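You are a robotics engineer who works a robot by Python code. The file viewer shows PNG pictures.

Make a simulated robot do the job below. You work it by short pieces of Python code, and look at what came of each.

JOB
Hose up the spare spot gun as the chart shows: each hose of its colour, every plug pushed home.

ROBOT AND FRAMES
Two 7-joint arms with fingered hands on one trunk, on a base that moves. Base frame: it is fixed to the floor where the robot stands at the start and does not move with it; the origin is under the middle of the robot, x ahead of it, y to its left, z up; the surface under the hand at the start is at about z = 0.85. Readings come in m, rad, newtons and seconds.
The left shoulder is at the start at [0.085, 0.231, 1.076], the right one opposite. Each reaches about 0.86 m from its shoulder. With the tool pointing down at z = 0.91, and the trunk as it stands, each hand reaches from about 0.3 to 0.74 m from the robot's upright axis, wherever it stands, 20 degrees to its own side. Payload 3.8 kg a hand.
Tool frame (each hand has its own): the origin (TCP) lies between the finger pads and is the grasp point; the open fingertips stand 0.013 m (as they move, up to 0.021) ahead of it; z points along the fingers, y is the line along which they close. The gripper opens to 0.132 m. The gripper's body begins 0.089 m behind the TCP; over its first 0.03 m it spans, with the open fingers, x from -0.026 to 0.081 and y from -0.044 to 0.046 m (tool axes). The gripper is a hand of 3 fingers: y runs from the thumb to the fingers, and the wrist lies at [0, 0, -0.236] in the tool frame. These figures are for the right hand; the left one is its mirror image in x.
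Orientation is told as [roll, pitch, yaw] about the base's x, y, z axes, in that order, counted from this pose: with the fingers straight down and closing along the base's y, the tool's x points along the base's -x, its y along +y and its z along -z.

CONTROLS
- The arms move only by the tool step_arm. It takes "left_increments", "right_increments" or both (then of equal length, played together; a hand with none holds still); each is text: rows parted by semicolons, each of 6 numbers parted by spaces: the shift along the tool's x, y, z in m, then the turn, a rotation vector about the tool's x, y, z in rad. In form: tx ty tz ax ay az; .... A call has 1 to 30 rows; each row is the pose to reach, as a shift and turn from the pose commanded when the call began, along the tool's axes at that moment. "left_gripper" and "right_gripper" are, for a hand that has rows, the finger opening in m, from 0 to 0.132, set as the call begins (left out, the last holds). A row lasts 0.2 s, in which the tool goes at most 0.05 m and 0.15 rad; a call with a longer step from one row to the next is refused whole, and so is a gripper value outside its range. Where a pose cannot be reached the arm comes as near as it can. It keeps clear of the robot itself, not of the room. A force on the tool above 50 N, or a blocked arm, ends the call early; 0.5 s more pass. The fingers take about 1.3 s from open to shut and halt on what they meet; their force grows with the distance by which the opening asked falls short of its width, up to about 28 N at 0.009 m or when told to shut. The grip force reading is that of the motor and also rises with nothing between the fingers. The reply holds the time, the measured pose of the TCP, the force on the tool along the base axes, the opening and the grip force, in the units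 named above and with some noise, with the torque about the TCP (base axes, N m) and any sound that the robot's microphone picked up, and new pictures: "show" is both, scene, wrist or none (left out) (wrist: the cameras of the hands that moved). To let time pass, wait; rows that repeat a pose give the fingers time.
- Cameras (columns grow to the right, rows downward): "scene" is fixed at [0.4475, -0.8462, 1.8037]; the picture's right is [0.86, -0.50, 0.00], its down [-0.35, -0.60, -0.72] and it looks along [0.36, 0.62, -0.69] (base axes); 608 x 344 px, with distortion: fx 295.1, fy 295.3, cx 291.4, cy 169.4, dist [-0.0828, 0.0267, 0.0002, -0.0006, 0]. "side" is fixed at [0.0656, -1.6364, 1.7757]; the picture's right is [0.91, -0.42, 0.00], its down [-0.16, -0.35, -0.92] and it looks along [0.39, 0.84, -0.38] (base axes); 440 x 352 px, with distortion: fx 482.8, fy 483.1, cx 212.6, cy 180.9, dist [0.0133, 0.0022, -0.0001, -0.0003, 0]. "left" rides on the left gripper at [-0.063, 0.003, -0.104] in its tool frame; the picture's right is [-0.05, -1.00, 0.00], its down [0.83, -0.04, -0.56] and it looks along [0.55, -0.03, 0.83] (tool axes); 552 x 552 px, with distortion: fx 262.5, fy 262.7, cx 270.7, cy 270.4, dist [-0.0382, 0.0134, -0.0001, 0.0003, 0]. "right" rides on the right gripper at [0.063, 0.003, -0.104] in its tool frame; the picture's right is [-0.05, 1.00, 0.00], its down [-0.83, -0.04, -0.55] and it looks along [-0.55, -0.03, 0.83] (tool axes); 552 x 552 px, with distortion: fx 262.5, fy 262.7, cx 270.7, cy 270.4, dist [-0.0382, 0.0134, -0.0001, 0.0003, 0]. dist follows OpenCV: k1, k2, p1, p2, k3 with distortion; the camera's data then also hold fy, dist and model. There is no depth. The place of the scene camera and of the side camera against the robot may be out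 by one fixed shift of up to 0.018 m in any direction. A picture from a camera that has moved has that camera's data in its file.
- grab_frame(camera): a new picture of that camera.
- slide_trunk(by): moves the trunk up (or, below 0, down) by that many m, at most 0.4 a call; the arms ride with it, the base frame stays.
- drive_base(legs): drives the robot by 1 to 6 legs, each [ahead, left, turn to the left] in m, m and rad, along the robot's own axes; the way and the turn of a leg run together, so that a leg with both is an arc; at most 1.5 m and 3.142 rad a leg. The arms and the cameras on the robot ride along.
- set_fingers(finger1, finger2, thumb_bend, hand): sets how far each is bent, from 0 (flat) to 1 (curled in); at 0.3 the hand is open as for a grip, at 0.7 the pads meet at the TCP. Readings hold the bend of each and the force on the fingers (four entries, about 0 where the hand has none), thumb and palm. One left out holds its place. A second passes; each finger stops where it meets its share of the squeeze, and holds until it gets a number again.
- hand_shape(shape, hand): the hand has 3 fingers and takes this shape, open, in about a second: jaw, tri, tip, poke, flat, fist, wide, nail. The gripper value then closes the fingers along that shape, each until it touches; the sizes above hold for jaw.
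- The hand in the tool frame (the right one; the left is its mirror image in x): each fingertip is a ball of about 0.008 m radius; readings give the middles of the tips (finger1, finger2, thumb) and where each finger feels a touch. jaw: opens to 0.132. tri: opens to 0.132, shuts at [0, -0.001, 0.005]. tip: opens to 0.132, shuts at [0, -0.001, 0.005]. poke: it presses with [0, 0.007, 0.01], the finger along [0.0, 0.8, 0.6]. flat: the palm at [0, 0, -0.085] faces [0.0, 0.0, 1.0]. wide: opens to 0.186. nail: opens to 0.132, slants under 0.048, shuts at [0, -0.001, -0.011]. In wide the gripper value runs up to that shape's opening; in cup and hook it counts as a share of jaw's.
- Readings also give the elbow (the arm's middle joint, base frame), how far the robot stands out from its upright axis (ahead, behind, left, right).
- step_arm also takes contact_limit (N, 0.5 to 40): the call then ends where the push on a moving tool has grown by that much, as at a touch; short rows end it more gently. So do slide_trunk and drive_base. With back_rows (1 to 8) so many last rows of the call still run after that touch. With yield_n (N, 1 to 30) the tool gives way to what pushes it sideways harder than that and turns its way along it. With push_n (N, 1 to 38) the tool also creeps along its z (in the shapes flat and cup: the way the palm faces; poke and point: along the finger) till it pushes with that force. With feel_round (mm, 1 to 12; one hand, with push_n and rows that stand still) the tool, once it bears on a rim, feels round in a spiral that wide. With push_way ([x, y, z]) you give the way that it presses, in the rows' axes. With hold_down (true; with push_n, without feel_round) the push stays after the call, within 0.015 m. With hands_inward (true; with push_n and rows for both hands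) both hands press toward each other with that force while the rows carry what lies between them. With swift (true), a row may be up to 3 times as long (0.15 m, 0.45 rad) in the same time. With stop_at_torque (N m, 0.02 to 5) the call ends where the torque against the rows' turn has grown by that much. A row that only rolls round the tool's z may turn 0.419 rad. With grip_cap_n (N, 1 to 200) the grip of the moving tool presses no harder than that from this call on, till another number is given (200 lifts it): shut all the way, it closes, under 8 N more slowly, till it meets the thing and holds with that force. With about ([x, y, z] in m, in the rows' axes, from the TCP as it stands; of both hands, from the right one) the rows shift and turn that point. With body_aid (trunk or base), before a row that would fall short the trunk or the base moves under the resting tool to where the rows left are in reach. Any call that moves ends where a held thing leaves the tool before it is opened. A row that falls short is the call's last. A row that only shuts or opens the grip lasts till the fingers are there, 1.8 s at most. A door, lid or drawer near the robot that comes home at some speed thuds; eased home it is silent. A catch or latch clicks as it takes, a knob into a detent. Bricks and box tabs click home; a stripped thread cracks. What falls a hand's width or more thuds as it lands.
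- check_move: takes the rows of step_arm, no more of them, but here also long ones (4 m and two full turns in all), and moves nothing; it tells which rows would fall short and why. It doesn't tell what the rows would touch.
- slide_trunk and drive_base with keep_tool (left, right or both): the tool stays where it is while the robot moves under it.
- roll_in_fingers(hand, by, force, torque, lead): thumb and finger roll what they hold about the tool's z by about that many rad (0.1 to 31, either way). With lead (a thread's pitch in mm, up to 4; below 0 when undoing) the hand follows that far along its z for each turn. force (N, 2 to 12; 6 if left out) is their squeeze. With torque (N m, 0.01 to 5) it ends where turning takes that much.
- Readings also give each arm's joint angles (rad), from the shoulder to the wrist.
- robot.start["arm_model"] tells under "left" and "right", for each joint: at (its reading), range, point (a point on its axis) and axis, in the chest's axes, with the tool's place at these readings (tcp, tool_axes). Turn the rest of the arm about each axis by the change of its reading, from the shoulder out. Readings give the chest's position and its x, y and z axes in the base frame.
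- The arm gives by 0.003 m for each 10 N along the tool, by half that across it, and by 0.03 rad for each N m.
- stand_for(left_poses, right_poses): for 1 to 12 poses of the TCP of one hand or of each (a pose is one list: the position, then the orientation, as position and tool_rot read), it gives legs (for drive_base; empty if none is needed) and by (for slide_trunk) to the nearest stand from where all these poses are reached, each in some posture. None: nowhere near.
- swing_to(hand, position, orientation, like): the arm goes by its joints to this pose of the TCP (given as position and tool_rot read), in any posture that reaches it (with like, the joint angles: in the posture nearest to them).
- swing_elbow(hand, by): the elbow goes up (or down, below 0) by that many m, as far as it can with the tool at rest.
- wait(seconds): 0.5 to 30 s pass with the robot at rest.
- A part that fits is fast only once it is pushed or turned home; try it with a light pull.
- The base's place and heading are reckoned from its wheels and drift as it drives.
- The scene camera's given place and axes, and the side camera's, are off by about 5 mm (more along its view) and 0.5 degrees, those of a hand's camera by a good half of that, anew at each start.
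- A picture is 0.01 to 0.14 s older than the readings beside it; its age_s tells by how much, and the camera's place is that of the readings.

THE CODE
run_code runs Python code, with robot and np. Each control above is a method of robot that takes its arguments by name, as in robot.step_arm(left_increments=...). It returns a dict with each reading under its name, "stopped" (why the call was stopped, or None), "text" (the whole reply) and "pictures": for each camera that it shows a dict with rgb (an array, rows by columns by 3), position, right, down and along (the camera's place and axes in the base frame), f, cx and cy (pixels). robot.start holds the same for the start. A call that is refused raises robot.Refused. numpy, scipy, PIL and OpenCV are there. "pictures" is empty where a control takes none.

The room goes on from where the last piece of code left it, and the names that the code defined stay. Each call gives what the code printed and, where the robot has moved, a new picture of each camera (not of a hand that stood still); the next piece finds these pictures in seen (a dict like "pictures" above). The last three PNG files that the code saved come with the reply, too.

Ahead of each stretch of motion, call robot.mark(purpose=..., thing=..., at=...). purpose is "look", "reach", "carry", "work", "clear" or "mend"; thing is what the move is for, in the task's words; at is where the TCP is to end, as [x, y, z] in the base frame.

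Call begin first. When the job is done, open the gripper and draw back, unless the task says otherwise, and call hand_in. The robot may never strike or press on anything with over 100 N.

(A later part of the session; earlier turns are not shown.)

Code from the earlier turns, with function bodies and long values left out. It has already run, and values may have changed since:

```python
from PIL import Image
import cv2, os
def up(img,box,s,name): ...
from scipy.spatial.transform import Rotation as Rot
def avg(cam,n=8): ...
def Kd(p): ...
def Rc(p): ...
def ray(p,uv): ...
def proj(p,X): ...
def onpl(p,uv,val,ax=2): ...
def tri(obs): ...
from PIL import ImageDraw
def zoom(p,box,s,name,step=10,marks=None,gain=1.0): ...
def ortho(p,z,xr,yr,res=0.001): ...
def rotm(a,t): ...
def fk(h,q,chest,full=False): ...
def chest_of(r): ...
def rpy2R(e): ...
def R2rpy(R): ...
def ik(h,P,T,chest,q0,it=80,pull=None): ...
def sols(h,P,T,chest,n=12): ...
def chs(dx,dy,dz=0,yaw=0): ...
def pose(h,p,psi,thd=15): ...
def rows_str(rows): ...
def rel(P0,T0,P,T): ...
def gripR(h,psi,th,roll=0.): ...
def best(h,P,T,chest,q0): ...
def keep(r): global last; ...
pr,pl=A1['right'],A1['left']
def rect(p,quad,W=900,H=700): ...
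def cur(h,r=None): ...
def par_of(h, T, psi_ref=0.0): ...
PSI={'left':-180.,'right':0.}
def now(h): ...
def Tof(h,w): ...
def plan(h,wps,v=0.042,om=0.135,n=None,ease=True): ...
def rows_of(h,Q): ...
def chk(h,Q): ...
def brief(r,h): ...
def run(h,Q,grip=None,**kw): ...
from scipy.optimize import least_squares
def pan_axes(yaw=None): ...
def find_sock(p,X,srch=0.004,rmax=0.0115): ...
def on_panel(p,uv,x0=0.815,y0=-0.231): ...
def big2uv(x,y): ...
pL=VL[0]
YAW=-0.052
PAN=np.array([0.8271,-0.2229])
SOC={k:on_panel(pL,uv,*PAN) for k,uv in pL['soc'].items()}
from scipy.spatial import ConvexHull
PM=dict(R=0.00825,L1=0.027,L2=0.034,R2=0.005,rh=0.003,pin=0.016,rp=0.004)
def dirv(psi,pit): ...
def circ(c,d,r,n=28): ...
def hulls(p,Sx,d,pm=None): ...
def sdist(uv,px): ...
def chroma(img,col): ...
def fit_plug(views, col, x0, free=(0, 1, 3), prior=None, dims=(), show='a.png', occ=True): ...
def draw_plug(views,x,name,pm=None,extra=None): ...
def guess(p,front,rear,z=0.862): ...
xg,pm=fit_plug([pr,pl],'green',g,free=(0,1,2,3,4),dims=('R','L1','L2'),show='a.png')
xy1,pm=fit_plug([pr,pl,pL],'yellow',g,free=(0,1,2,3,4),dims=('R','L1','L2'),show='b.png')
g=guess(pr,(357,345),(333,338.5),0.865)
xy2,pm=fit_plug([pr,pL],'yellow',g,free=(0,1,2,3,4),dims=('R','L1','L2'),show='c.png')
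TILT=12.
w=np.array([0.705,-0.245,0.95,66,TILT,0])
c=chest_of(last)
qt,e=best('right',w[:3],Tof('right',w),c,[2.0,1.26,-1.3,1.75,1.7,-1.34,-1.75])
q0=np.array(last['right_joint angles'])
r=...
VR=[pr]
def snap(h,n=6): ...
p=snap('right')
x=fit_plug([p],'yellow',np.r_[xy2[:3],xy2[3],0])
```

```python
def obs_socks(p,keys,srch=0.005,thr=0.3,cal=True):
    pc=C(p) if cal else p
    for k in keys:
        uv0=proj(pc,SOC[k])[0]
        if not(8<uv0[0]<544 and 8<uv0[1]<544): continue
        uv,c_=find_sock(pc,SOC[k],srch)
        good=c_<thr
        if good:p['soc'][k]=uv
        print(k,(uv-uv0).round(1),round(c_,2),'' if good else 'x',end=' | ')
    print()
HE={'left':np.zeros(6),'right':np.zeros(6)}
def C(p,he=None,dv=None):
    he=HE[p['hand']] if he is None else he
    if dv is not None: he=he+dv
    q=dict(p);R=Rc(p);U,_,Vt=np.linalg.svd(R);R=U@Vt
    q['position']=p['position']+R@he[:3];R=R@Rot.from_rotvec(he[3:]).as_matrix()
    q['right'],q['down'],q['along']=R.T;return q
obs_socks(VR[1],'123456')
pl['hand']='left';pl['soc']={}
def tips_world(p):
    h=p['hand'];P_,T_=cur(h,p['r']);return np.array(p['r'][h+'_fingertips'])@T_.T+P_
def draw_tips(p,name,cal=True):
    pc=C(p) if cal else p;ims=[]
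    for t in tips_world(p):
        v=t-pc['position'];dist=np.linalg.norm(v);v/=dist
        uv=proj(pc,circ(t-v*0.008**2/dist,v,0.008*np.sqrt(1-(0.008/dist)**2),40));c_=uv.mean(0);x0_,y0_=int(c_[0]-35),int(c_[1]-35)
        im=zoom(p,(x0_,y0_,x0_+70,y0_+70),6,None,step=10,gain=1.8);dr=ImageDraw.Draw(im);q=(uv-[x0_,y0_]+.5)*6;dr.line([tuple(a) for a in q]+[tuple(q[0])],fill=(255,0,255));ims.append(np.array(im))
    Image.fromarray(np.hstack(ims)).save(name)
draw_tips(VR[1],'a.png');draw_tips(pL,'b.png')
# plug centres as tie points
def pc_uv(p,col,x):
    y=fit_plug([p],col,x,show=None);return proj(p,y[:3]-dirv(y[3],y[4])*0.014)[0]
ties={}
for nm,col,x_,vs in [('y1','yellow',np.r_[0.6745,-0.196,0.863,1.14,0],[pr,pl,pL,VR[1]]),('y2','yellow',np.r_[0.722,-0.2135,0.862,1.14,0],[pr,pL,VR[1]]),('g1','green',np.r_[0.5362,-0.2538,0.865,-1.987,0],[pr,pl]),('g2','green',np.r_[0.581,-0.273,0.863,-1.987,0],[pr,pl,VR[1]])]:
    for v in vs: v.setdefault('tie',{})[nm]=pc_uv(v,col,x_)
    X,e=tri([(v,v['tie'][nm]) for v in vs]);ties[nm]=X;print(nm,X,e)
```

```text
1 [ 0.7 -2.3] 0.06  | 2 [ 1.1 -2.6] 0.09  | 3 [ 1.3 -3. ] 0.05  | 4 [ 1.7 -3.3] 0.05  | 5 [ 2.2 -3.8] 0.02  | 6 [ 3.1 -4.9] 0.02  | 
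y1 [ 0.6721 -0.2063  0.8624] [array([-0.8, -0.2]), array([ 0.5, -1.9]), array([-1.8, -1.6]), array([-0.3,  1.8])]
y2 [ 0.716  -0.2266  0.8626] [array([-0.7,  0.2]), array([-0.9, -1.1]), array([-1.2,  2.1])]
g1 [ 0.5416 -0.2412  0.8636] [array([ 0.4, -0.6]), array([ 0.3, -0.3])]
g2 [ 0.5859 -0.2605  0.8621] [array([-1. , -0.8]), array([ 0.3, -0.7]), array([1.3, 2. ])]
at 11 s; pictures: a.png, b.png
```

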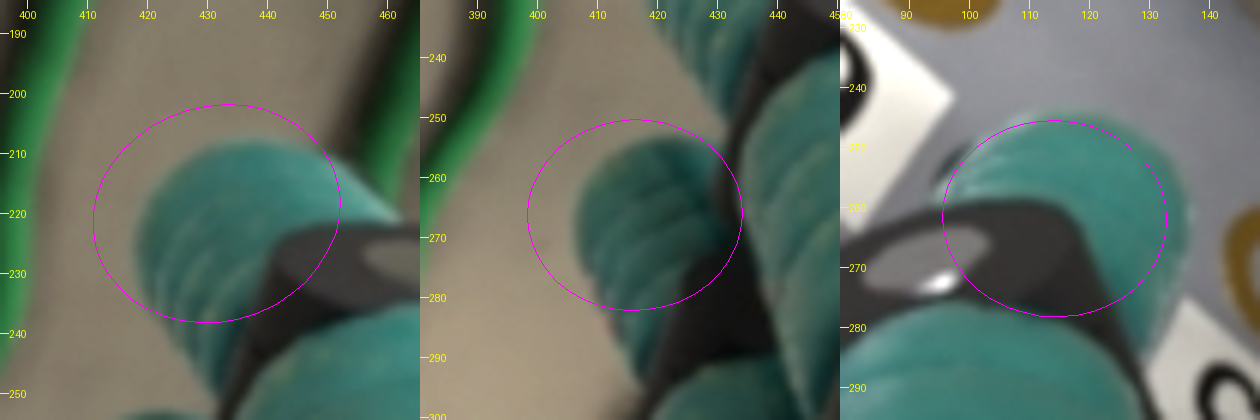

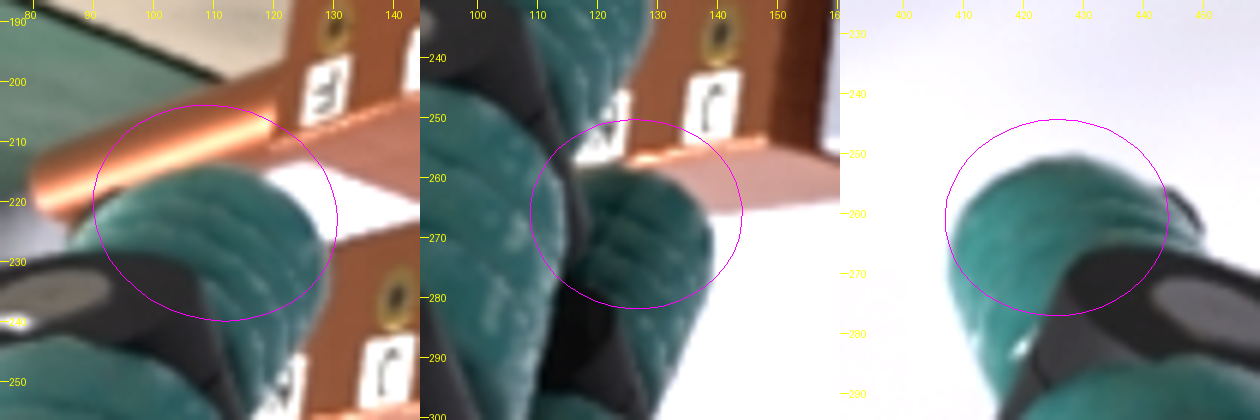

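```python
KEYS=list('12345678ABCDEFGHJK')
VIEWS=[pr,pl,pL,VR[1]]
for v in VIEWS: v['stand']=0
SOC['K']=SOC['J']+(SOC['F']-SOC['E'])
n_,e1_,e2_=pan_axes()
LOC={k:np.array([(SOC[k]-SOC['5'])@n_,(SOC[k]-SOC['5'])@e1_,SOC[k][2]-SOC['5'][2]]) for k in KEYS}
print({k:LOC[k].round(4) for k in KEYS})
# regular layout seen in the pictures
LOC0={**{str(i):(0,(5-i)*0.06,0) for i in range(1,9)},'A':(0,.289,.125),'B':(0,.219,.125),'C':(0,.129,.125),'D':(0,.069,.125),'E':(0,-.021,.125),'F':(0,-.081,.125),'G':(0,.129,.235),'H':(0,.069,.235),'J':(0,-.021,.235),'K':(0,-.081,.235)}
LOC0={k:np.array(v,float) for k,v in LOC0.items()}
PANEL={0:np.r_[SOC['5'],YAW,0,0]};STAND=0
def panR(pn): return Rot.from_euler('zyx',pn[3:6]).as_matrix()
def BA(verbose=True):
    global YAW,SOC,LOC
    st=sorted(PANEL);tk=sorted({k for v in VIEWS for k in v.get('tie',{})});gk=KEYS[8:]
    def unp(v):
        i=0;he={}
        for h in ('left','right'): he[h]=v[i:i+6];i+=6
        pn={}
        for s in st: pn[s]=v[i:i+6];i+=6
        g=v[i:i+3];i+=3;loc=dict(LOC0);dl=v[i:i+3*len(gk)].reshape(-1,3);i+=3*len(gk)
        for j,k in enumerate(gk): loc[k]=LOC0[k]+g+dl[j]
        tp=v[i:i+3*len(tk)].reshape(-1,3);i+=3*len(tk)
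        return he,pn,g,dl,loc,dict(zip(tk,tp)),v[i:].reshape(-1,6)
    def res(v,rep=False):
        he,pn,g,dl,loc,tp,dv=unp(v);out=[]
        for j,p in enumerate(VIEWS):
            pc=C(p,he[p['hand']],dv[j]);s=pn[p['stand']];R=panR(s)
            X=[s[:3]+R@loc[k] for k in p['soc']]+[tp[k] for k in p.get('tie',{})];uv=list(p['soc'].values())+list(p.get('tie',{}).values())
            if not X: continue
            e=proj(pc,X)-np.array(uv);sg=np.r_[[.25]*len(p['soc']),[.6]*len(p.get('tie',{}))]
            if rep: print(j,p['hand'],'rms %.2f'%np.sqrt((e**2).mean()),'dv',(dv[j]*1e3).round(1))
            out.append((e/sg[:,None]).ravel())
        for h in he: out.append(he[h]/np.r_[[.002]*3,[.004]*3])
        for s in st: out.append(pn[s][4:]/.002)
        out+= [g/.01,(dl/.0006).ravel(),(dv/np.r_[[.0004]*3,[.0012]*3]).ravel()]
        return np.concatenate(out)
    v0=np.concatenate([HE['left'],HE['right']]+[PANEL[s] for s in st]+[np.zeros(3+3*len(gk))]+[ties[k] for k in tk]+[np.zeros(6*len(VIEWS))])
    s=least_squares(lambda d:res(v0+d*1e-3),np.zeros(len(v0)),loss='soft_l1',f_scale=2,max_nfev=15)
    v=v0+s.x*1e-3;he,pn,g,dl,loc,tp,dv=unp(v)
    sd=np.sqrt(np.diag(np.linalg.pinv(s.jac.T@s.jac)))
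    for h in he: HE[h]=he[h].copy()
    for k in st: PANEL[k]=pn[k].copy()
    ties.update(tp);LOC=loc;YAW=PANEL[STAND][3];SOC={k:PANEL[STAND][:3]+panR(PANEL[STAND])@loc[k] for k in KEYS}
    if verbose:
        if verbose>1: res(v,True)
        print('HE L',(HE['left']*1e3).round(1),sd[:6].round(1),'\nHE R',(HE['right']*1e3).round(1),sd[6:12].round(1),'\npanel',PANEL[STAND],sd[12+6*st.index(STAND):18+6*st.index(STAND)].round(1),'gun',g)
BA(2);print(ties)
draw_tips(VR[1],'a.png');draw_tips(pL,'b.png')
x=fit_plug([C(VR[1]),C(pr),C(pL)],'yellow',x,free=(0,1,2,3,4),show='c.png');print(x)
```

```text
{'1': array([-0.    ,  0.24  ,  0.0012]), '2': array([-0.    ,  0.1798,  0.0011]), '3': array([-0.    ,  0.1199,  0.0009]), '4': array([-0.    ,  0.0601,  0.0003]), '5': array([0., 0., 0.]), '6': array([ 0.    , -0.0602, -0.0001]), '7': array([-0.    , -0.1206, -0.0004]), '8': array([-0.    , -0.1809, -0.0007]), 'A': array([-0.    ,  0.2896,  0.1259]), 'B': array([0.    , 0.2192, 0.1257]), 'C': array([-0.    ,  0.129 ,  0.1256]), 'D': array([-0.    ,  0.0691,  0.1255]), 'E': array([-0.    , -0.0215,  0.1249]), 'F': array([-0.    , -0.0818,  0.1249]), 'G': array([0.    , 0.1288, 0.2353]), 'H': array([-0.    ,  0.0687,  0.235 ]), 'J': array([-0.    , -0.0226,  0.235 ]), 'K': array([-0.    , -0.0828,  0.2351])}
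0 right rms 0.16 dv [-0.  -0.1  0.1  0.5  0.2 -0.5]
1 left rms 0.05 dv [ 0.  -0.  -0.   0.1  0.2  0. ]
2 left rms 0.07 dv [-0.  -0.  -0.   0.  -0.3 -0.1]
3 right rms 0.10 dv [-0.   0.2 -0.  -0.2 -0.3  0.3]
HE L [ 0.  -1.  -0.9  2.1 -0.9 -0.8] [1.2 1.6 1.2 2.5 2.4 2.1] 
HE R [-0.8  0.7  1.2  2.6 -0.6 -1.8] [0.9 1.2 1.  1.9 2.5 2.7] 
panel [ 0.8255 -0.2236  0.8871 -0.0566 -0.0001  0.0001] [0.7 0.8 1.3 2.8 1.9 1.4] gun [-0.0008  0.0014  0.0013]
{'y1': array([ 0.6728, -0.2064,  0.8607]), 'y2': array([ 0.716 , -0.2269,  0.8611]), 'g1': array([ 0.5433, -0.2419,  0.8603]), 'g2': array([ 0.5873, -0.2608,  0.8604])}
[ 0.722  -0.2142  0.8605  1.1327 -0.0342]
at 11 s; pictures: a.png, b.png, c.png
```

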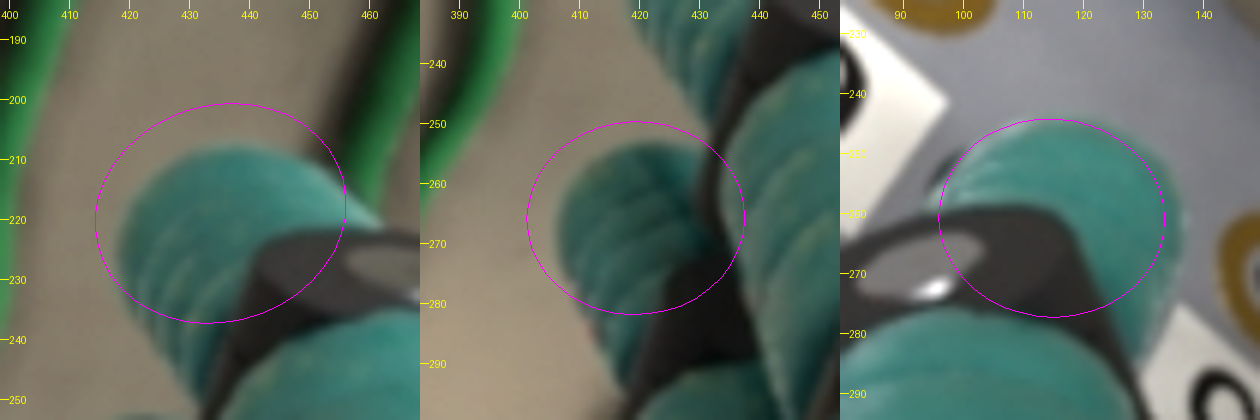

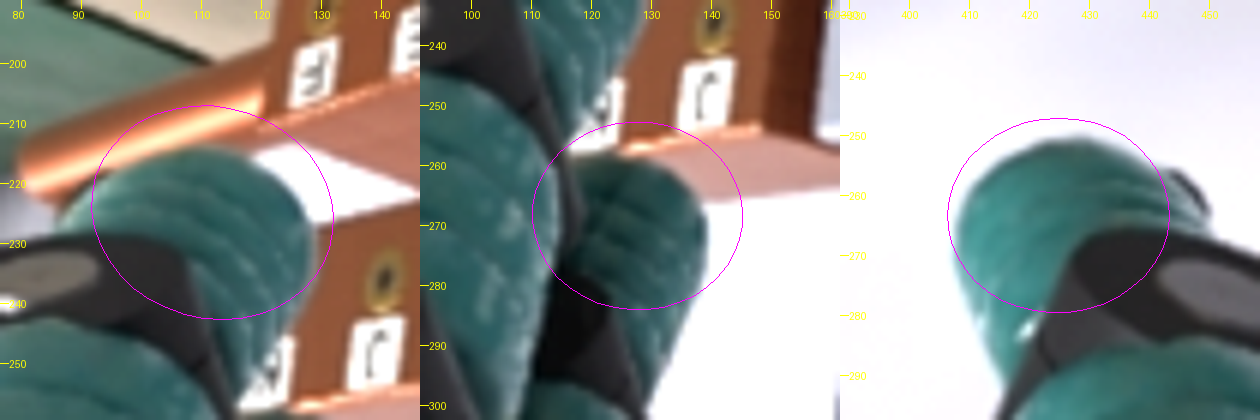

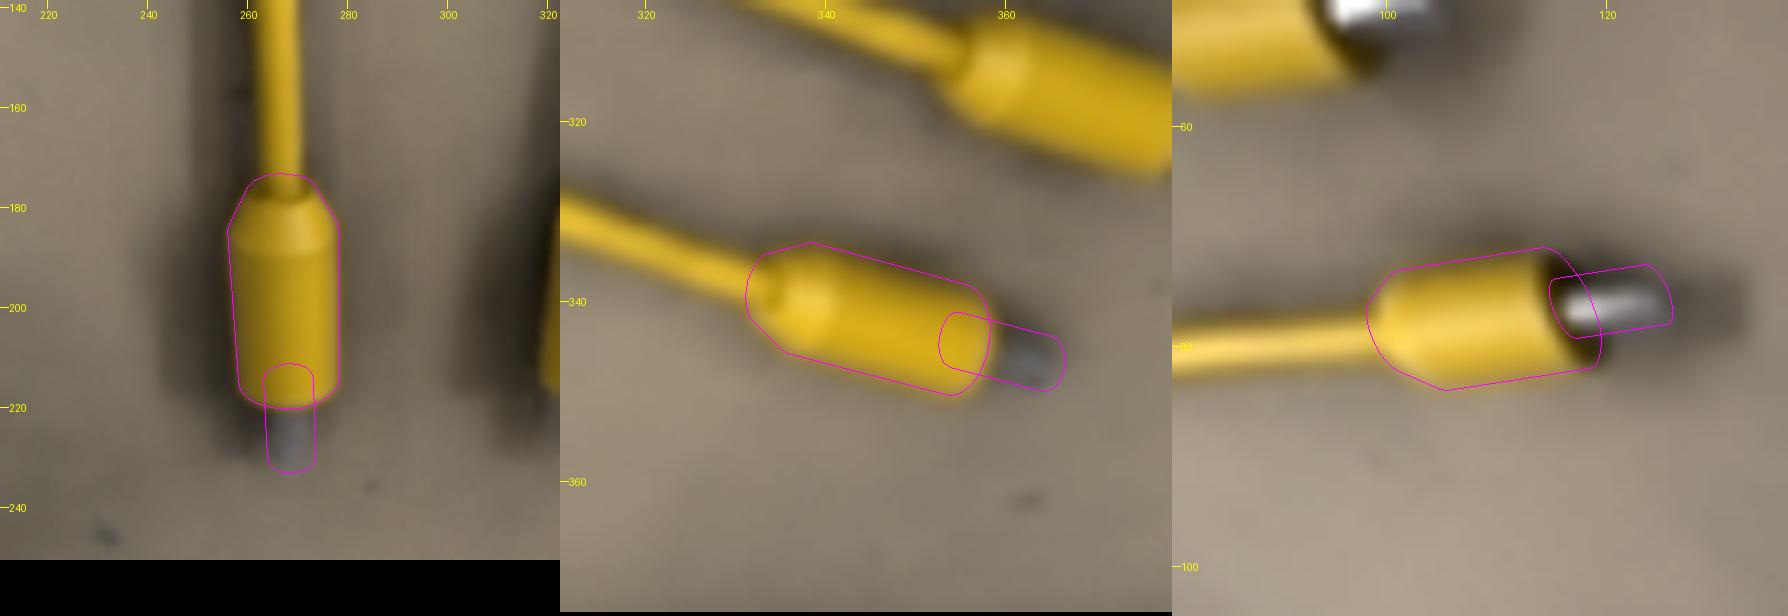

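```python
TZ=0.8525
def grasp_w(x,back=0.0217,z=None,tilt=None,psi_ref=None):
    d=dirv(x[3],0);P=x[:3]-d*back;ps=np.degrees(x[3])
    if psi_ref is not None: ps+=360*np.round((psi_ref-ps)/360)
    return np.r_[P[:2],z,ps,TILT if tilt is None else tilt,0]
wg=grasp_w(x,z=0.886)
Q=plan('right',[wg],v=0.014)
r=run('right',Q,grip=0.028);print(r['right_fingertips'],tips_world({'hand':'right','r':r}))
p=snap('right');VR.append(p)
x2=fit_plug([C(p)],'yellow',np.r_[x[:2],0.8605,x[3],0],show='a.png');print(x2)
draw_tips(p,'b.png')
```

```text
right t 12.2 pos [ 0.714  -0.231   0.8861] ang [64.7 12.3 -0.1] F [0.8, -0.5, 0.4] w 0.0445 gf 0.0 ff [0.0, 0.0, 0.0, 0.0, 0.0, 0.0] q [ 1.95  1.27 -1.24  1.74  1.76 -1.4  -1.77]  
   > right joints allow a turn about the tool's z of: [4.712, -1.222]
[[0.0125, 0.0248, 0.0058], [-0.0125, 0.0245, 0.0054], [-0.0002, -0.0375, 0.0053]] [[ 0.6869 -0.2303  0.8777]
 [ 0.6976 -0.2085  0.8835]
 [ 0.7485 -0.2458  0.881 ]]
[ 0.7218 -0.2156  0.8605  1.1315  0.    ]
at 12 s; pictures: scene, right, side, a.png, b.png
```

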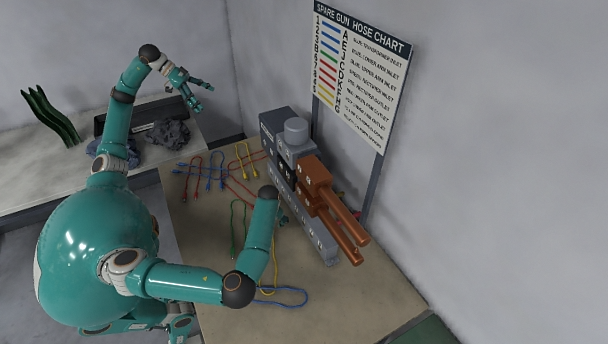

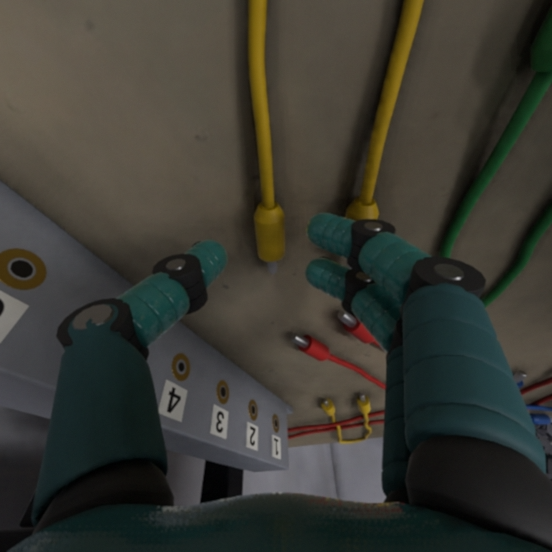

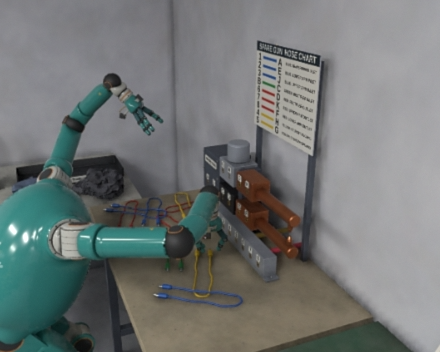

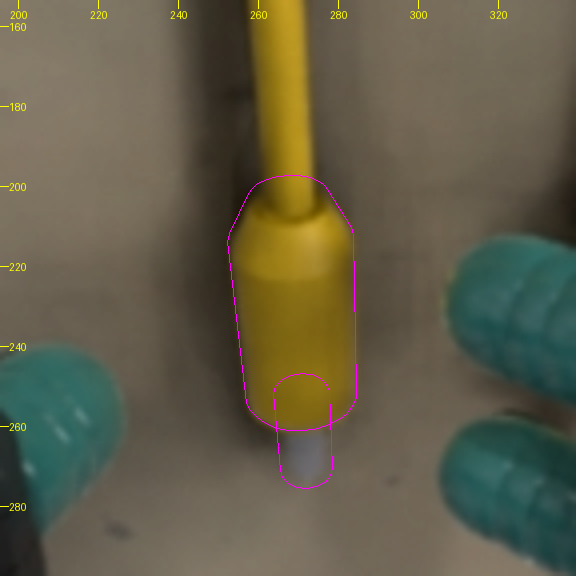

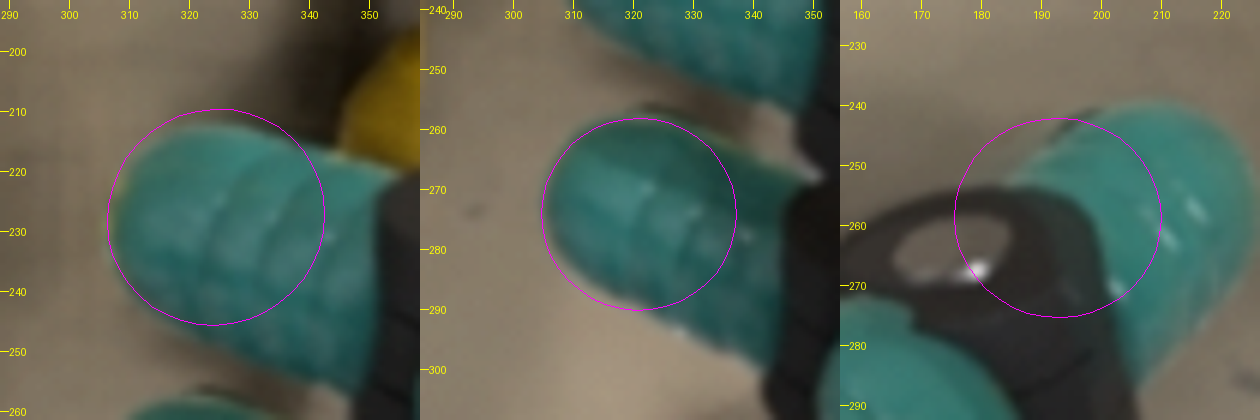

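```python
p=snap('right');pc=C(p)
def totool(p,uv,xval):
    pc=C(p);P_,T_=cur(p['hand'],p['r']);o=T_.T@(pc['position']-P_);v=T_.T@ray(pc,uv);return o+v*(xval-o[0])/v[0]
zoom(p,(40,180,500,400),3,'a.png',step=20,gain=1.6)
for nm,uv,xv in [('f DIP',(372,226),.0215),('f PIP',(450,272),.0235),('f tip',(322,229),.0125),('t DIP',(175,265),.009),('t PIP',(95,315),.011),('t tip',(211,257),0),('f2 tip',(320,274),-.0125)]:
    print(nm,totool(p,uv,xv))
P_,T_=cur('right');print('neighbour',T_.T@(ties['y1']-P_))
pl2=snap('left');zoom(pl2,(0,0,200,160),5,'b.png',gain=1.4)
```

```text
f DIP [ 0.0215  0.0385 -0.0138]
f PIP [ 0.0235  0.0474 -0.0478]
f tip [0.0125 0.0236 0.0047]
t DIP [ 0.009  -0.0379 -0.0146]
t PIP [ 0.011  -0.0531 -0.0448]
t tip [ 0.     -0.0289  0.0059]
f2 tip [-0.0125  0.0241  0.0056]
neighbour [0.0009 0.0478 0.0258]
at 12 s; pictures: a.png, b.png
```

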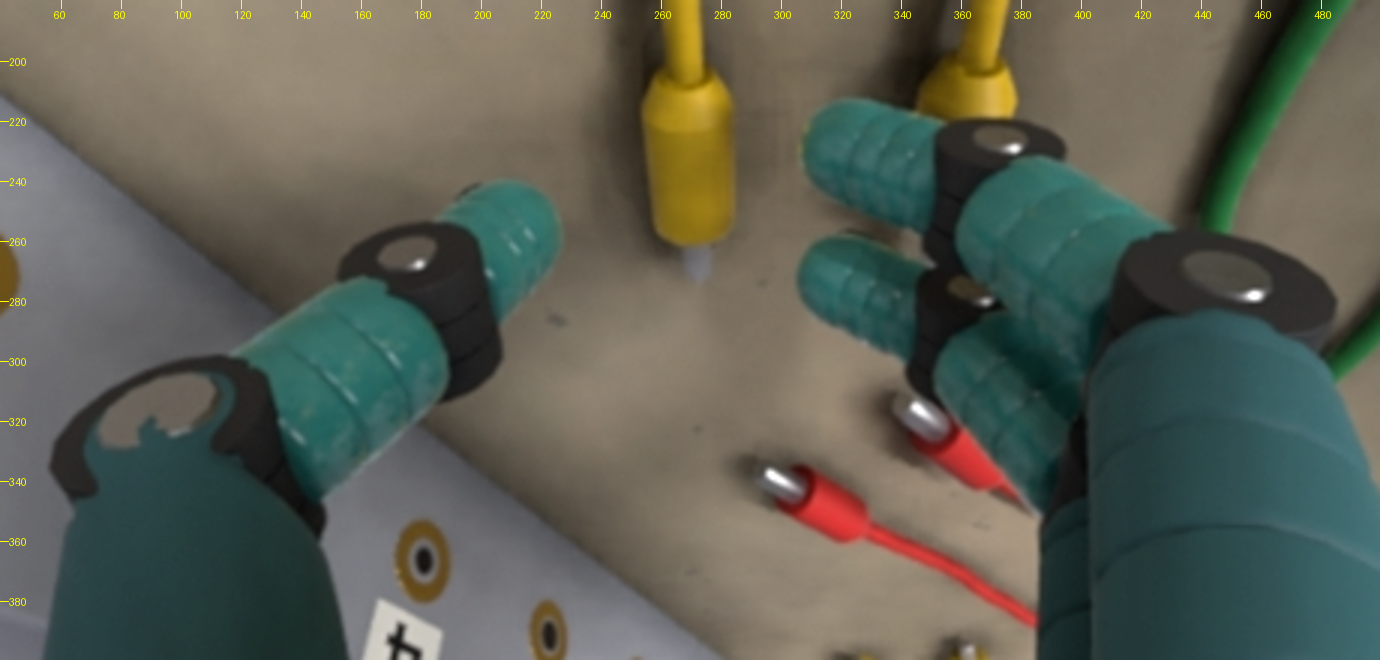

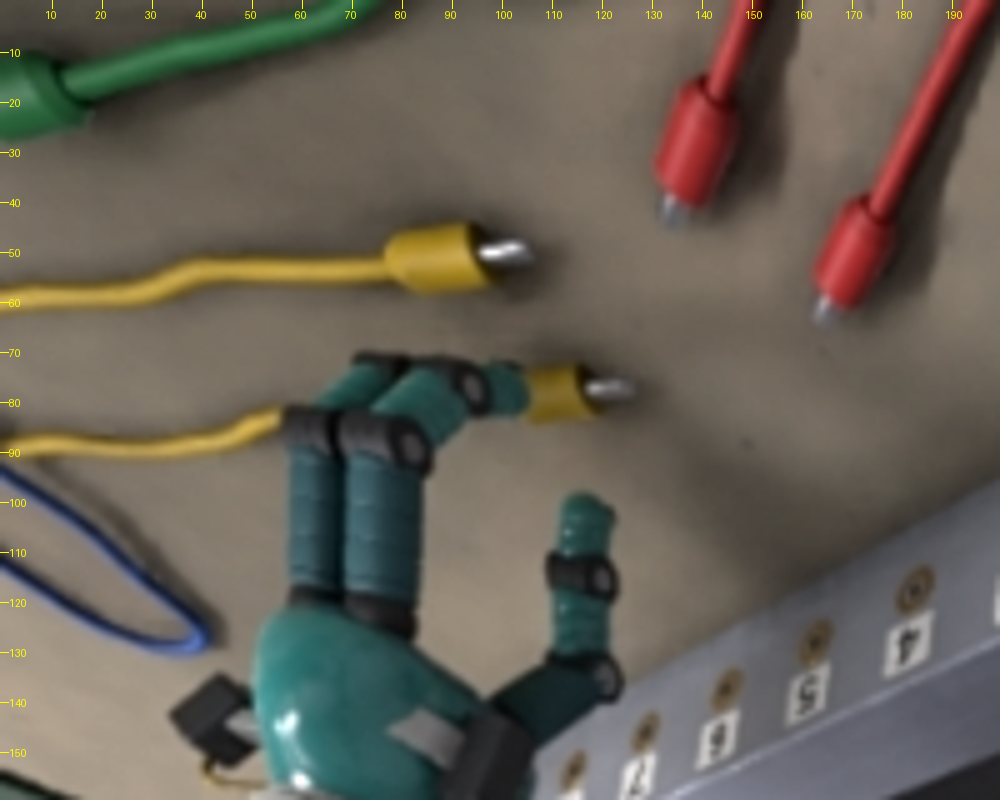

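```python
wg=grasp_w(x2,back=0.0215,z=0.8655)
Q=plan('right',[wg],v=0.004,ease=False)
r=run('right',Q,contact_limit=2.5);print(r['right_fingertips'],tips_world({'hand':'right','r':r}))
p=snap('right');VR.append(p)
x3=fit_plug([C(p)],'yellow',x2,show='a.png');print(x3)
```

```text
right t 14.4 pos [ 0.7115 -0.2369  0.8675] ang [64.6 11.8  0.1] F [0.1, -0.2, 1.2] w 0.027 gf 0.0 ff [1.4, 0.1, 0.0, 0.1, 0.0, 0.0] q [ 1.91  1.27 -1.24  1.75  1.73 -1.38 -1.78] STOP stopped in row 6 (right hand): the force on the tool changed by as much as was asked; the commanded pose now lies on the row's line, as far along as the tool got
   > right joints allow a turn about the tool's z of: [4.712, -1.222]
   > stopped in row 6 (right hand): the force on the tool changed by as much as was asked; the commanded pose now lies on the row's line, as far along as the tool got
[[0.0122, 0.0216, 0.0049], [-0.0121, 0.0225, 0.0047], [-0.0004, -0.0233, 0.0042]] [[ 0.6873 -0.2375  0.8602]
 [ 0.6967 -0.2157  0.8654]
 [ 0.7331 -0.2457  0.8634]]
[ 0.722  -0.2142  0.8605  1.1273  0.    ]
at 14 s; pictures: scene, right, side, a.png
```

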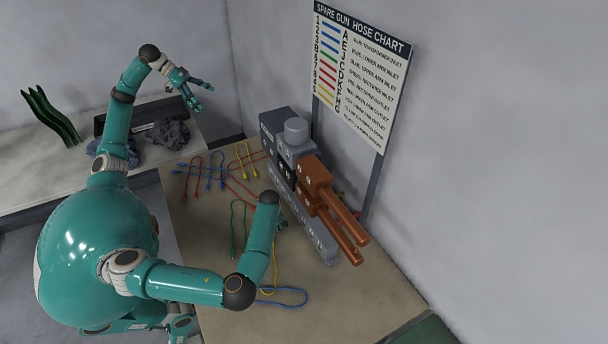

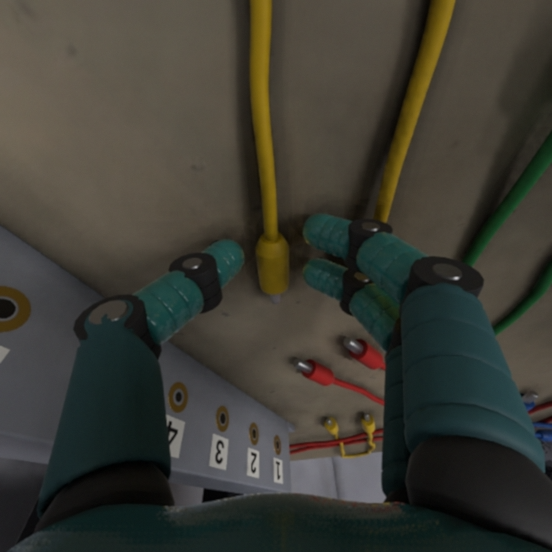

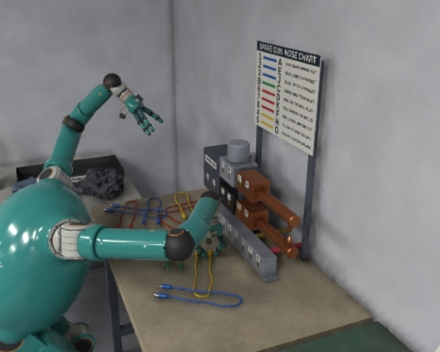

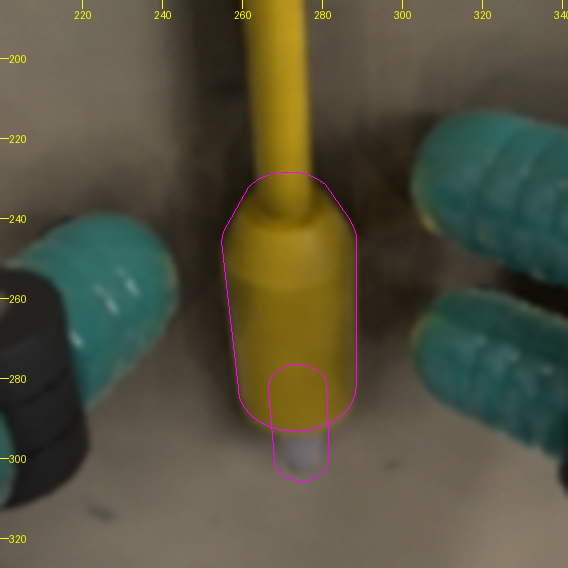

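```python
pc=C(p);P_,T_=cur('right');d=dirv(x3[3],0)
for nm,uv,z in [('front top',(274,293),.8683),('taper top',(272,257.5),.8683),('rear top',(272,242.5),.8653),('pin tip top',(275,303.5),.8635),('rear finger',(321,229),.8602),('front finger',(319,274.5),.8654),('thumb',(227,255),.8634)]:
    print(nm,((onpl(pc,uv,z)-P_)@d).round(4))
print('tips by reading',(tips_world(p)-P_)@d)
print(fit_plug([pc],'yellow',x3,dims=('R','L2','R2'),show='a.png'))
draw_tips(p,'b.png')
```

```text
front top 0.0249
taper top -0.0003
rear top -0.0065
pin tip top 0.0401
rear finger -0.0089
front finger 0.0154
thumb 0.0013
tips by reading [-0.011   0.0128  0.0013]
(array([ 0.7222, -0.2137,  0.8605,  1.126 ,  0.    ]), {'R': np.float64(0.007415725286005578), 'L1': 0.026, 'L2': np.float64(0.03977148060565206), 'R2': np.float64(0.0023014559962024617), 'rh': 0.003, 'pin': 0.016, 'rp': 0.004})
at 14 s; pictures: a.png, b.png
```

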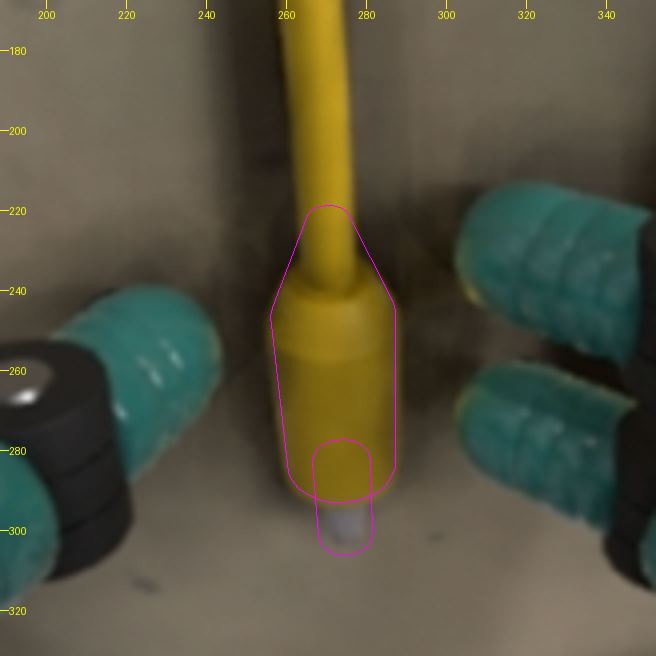

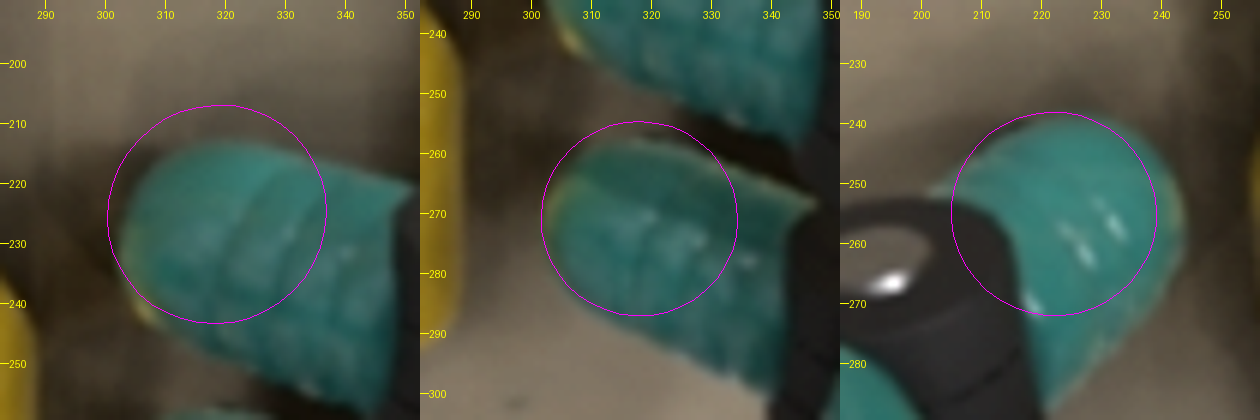

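```python
PM.update(R=0.0075,L1=0.025,L2=0.0315,R2=0.0048)
def nudge(h,dP,n=1,hold=0,grip=None,dR=None,**kw):
    P0,T0=cur(h);rows=[np.r_[T0.T@(np.array(dP)*(i+1)/n),np.zeros(3) if dR is None else T0.T@np.array(dR)*(i+1)/n] for i in range(n)];rows+=[rows[-1]]*hold
    a={h+'_increments':rows_str(rows)}
    if grip is not None:a[h+'_gripper']=grip
    r=keep(robot.step_arm(**a,**kw));brief(r,h);return r
r=nudge('right',d*0.0025+[0,0,0.0002],n=1,hold=1,grip=0.0,grip_cap_n=18)
print(r['right_fingertips'],[ (k,v) for k,v in r.items() if 'touch' in k])
p=snap('right');VR.append(p)
x4=fit_plug([C(p)],'yellow',x3,show='a.png');print(x4)
pl2=snap('left');zoom(pl2,(50,30,170,120),8,'b.png',gain=1.4)
```

```text
right t 15.2 pos [ 0.7125 -0.2337  0.8675] ang [64.6 11.9  0.1] F [-1.1, 0.7, 1.5] w 0.0075 gf 0.4 ff [1.1, 1.3, 0.1, 0.0, 2.1, 0.0] q [ 1.91  1.26 -1.24  1.75  1.73 -1.38 -1.78]  
   > right joints allow a turn about the tool's z of: [4.712, -1.222]
[[0.0122, 0.0148, 0.0058], [-0.0122, 0.015, 0.0059], [0.0001, -0.0131, 0.0053]] [('right_touch', [[0.0124, 0.0083, 0.0098], [-0.0107, 0.0083, 0.0084], [0.0007, -0.0067, 0.0067]])]
[ 0.7185 -0.2136  0.8605  1.1491  0.    ]
at 15 s; pictures: scene, right, side, a.png, b.png
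```

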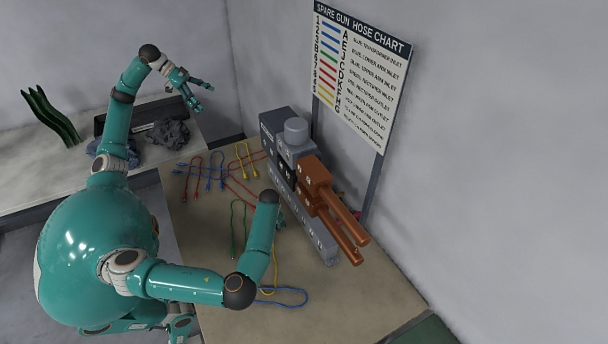

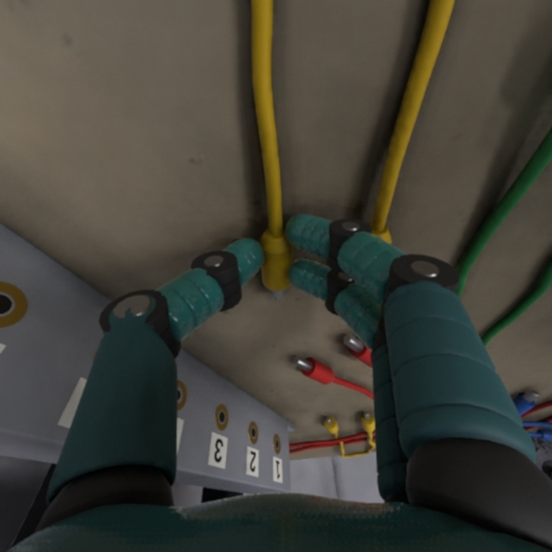

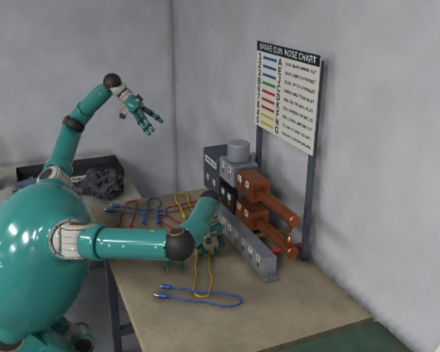

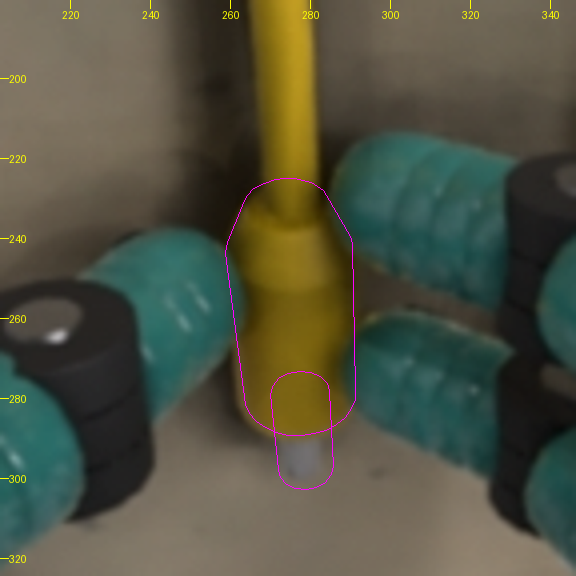

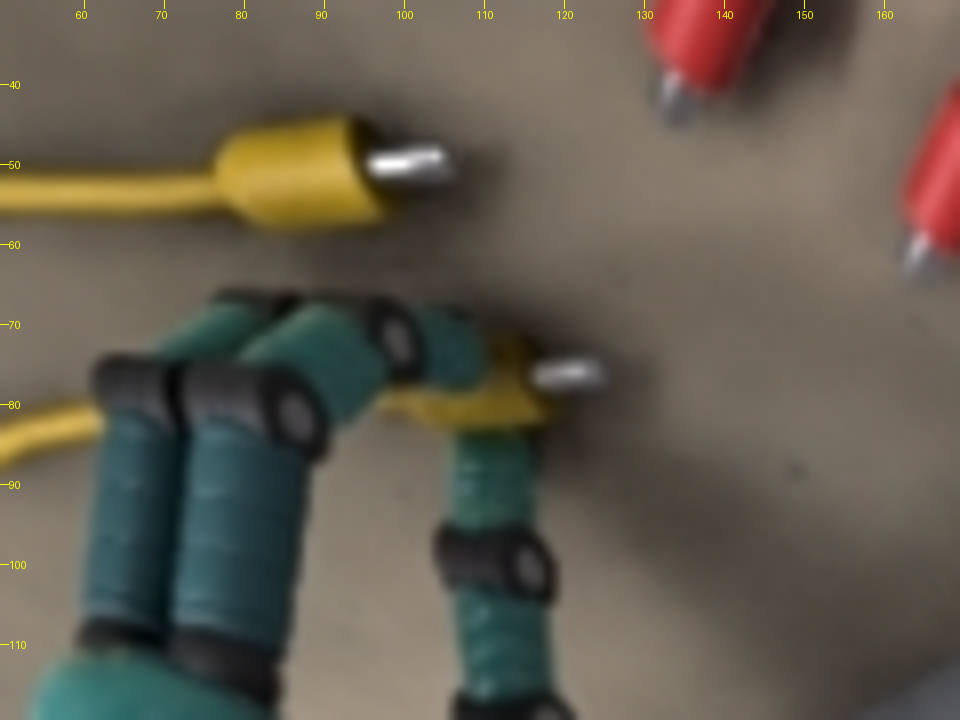

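```python
robot.mark(purpose='carry',thing='yellow hose, first plug to socket 5',at=[0.803,-0.222,0.894])
w0=now('right')
Q=np.array([w0,w0,w0+[0,0,.004,0,0,0],w0+[0,0,.012,0,0,0],w0+[0,0,.024,0,0,0],w0+[0,0,.028,0,0,0]])
r=run('right',Q);print(r['right_fingertips'],r.get('right_touch'))
p=snap('right');VR.append(p)
zoom(p,(200,170,360,330),6,'a.png',gain=1.5)
pl2=snap('left');zoom(pl2,(50,30,170,120),8,'b.png',gain=1.4)
```

```text
right t 16.8 pos [ 0.7127 -0.2354  0.8968] ang [64.7 11.9  0.2] F [-0.5, -0.4, 0.8] w 0.0069 gf 4.9 ff [2.2, 2.0, 0.1, 0.1, 4.5, 0.0] q [ 1.95  1.27 -1.22  1.73  1.77 -1.44 -1.78]  
   > right joints allow a turn about the tool's z of: [4.887, -1.222]
[[0.0121, 0.0128, 0.0042], [-0.0119, 0.0144, 0.0054], [0.0003, -0.0104, 0.0042]] [[0.0094, 0.009, 0.0072], [-0.0114, 0.009, 0.0092], [-0.0006, -0.0051, 0.007]]
at 17 s; pictures: scene, right, side, a.png, b.png
```

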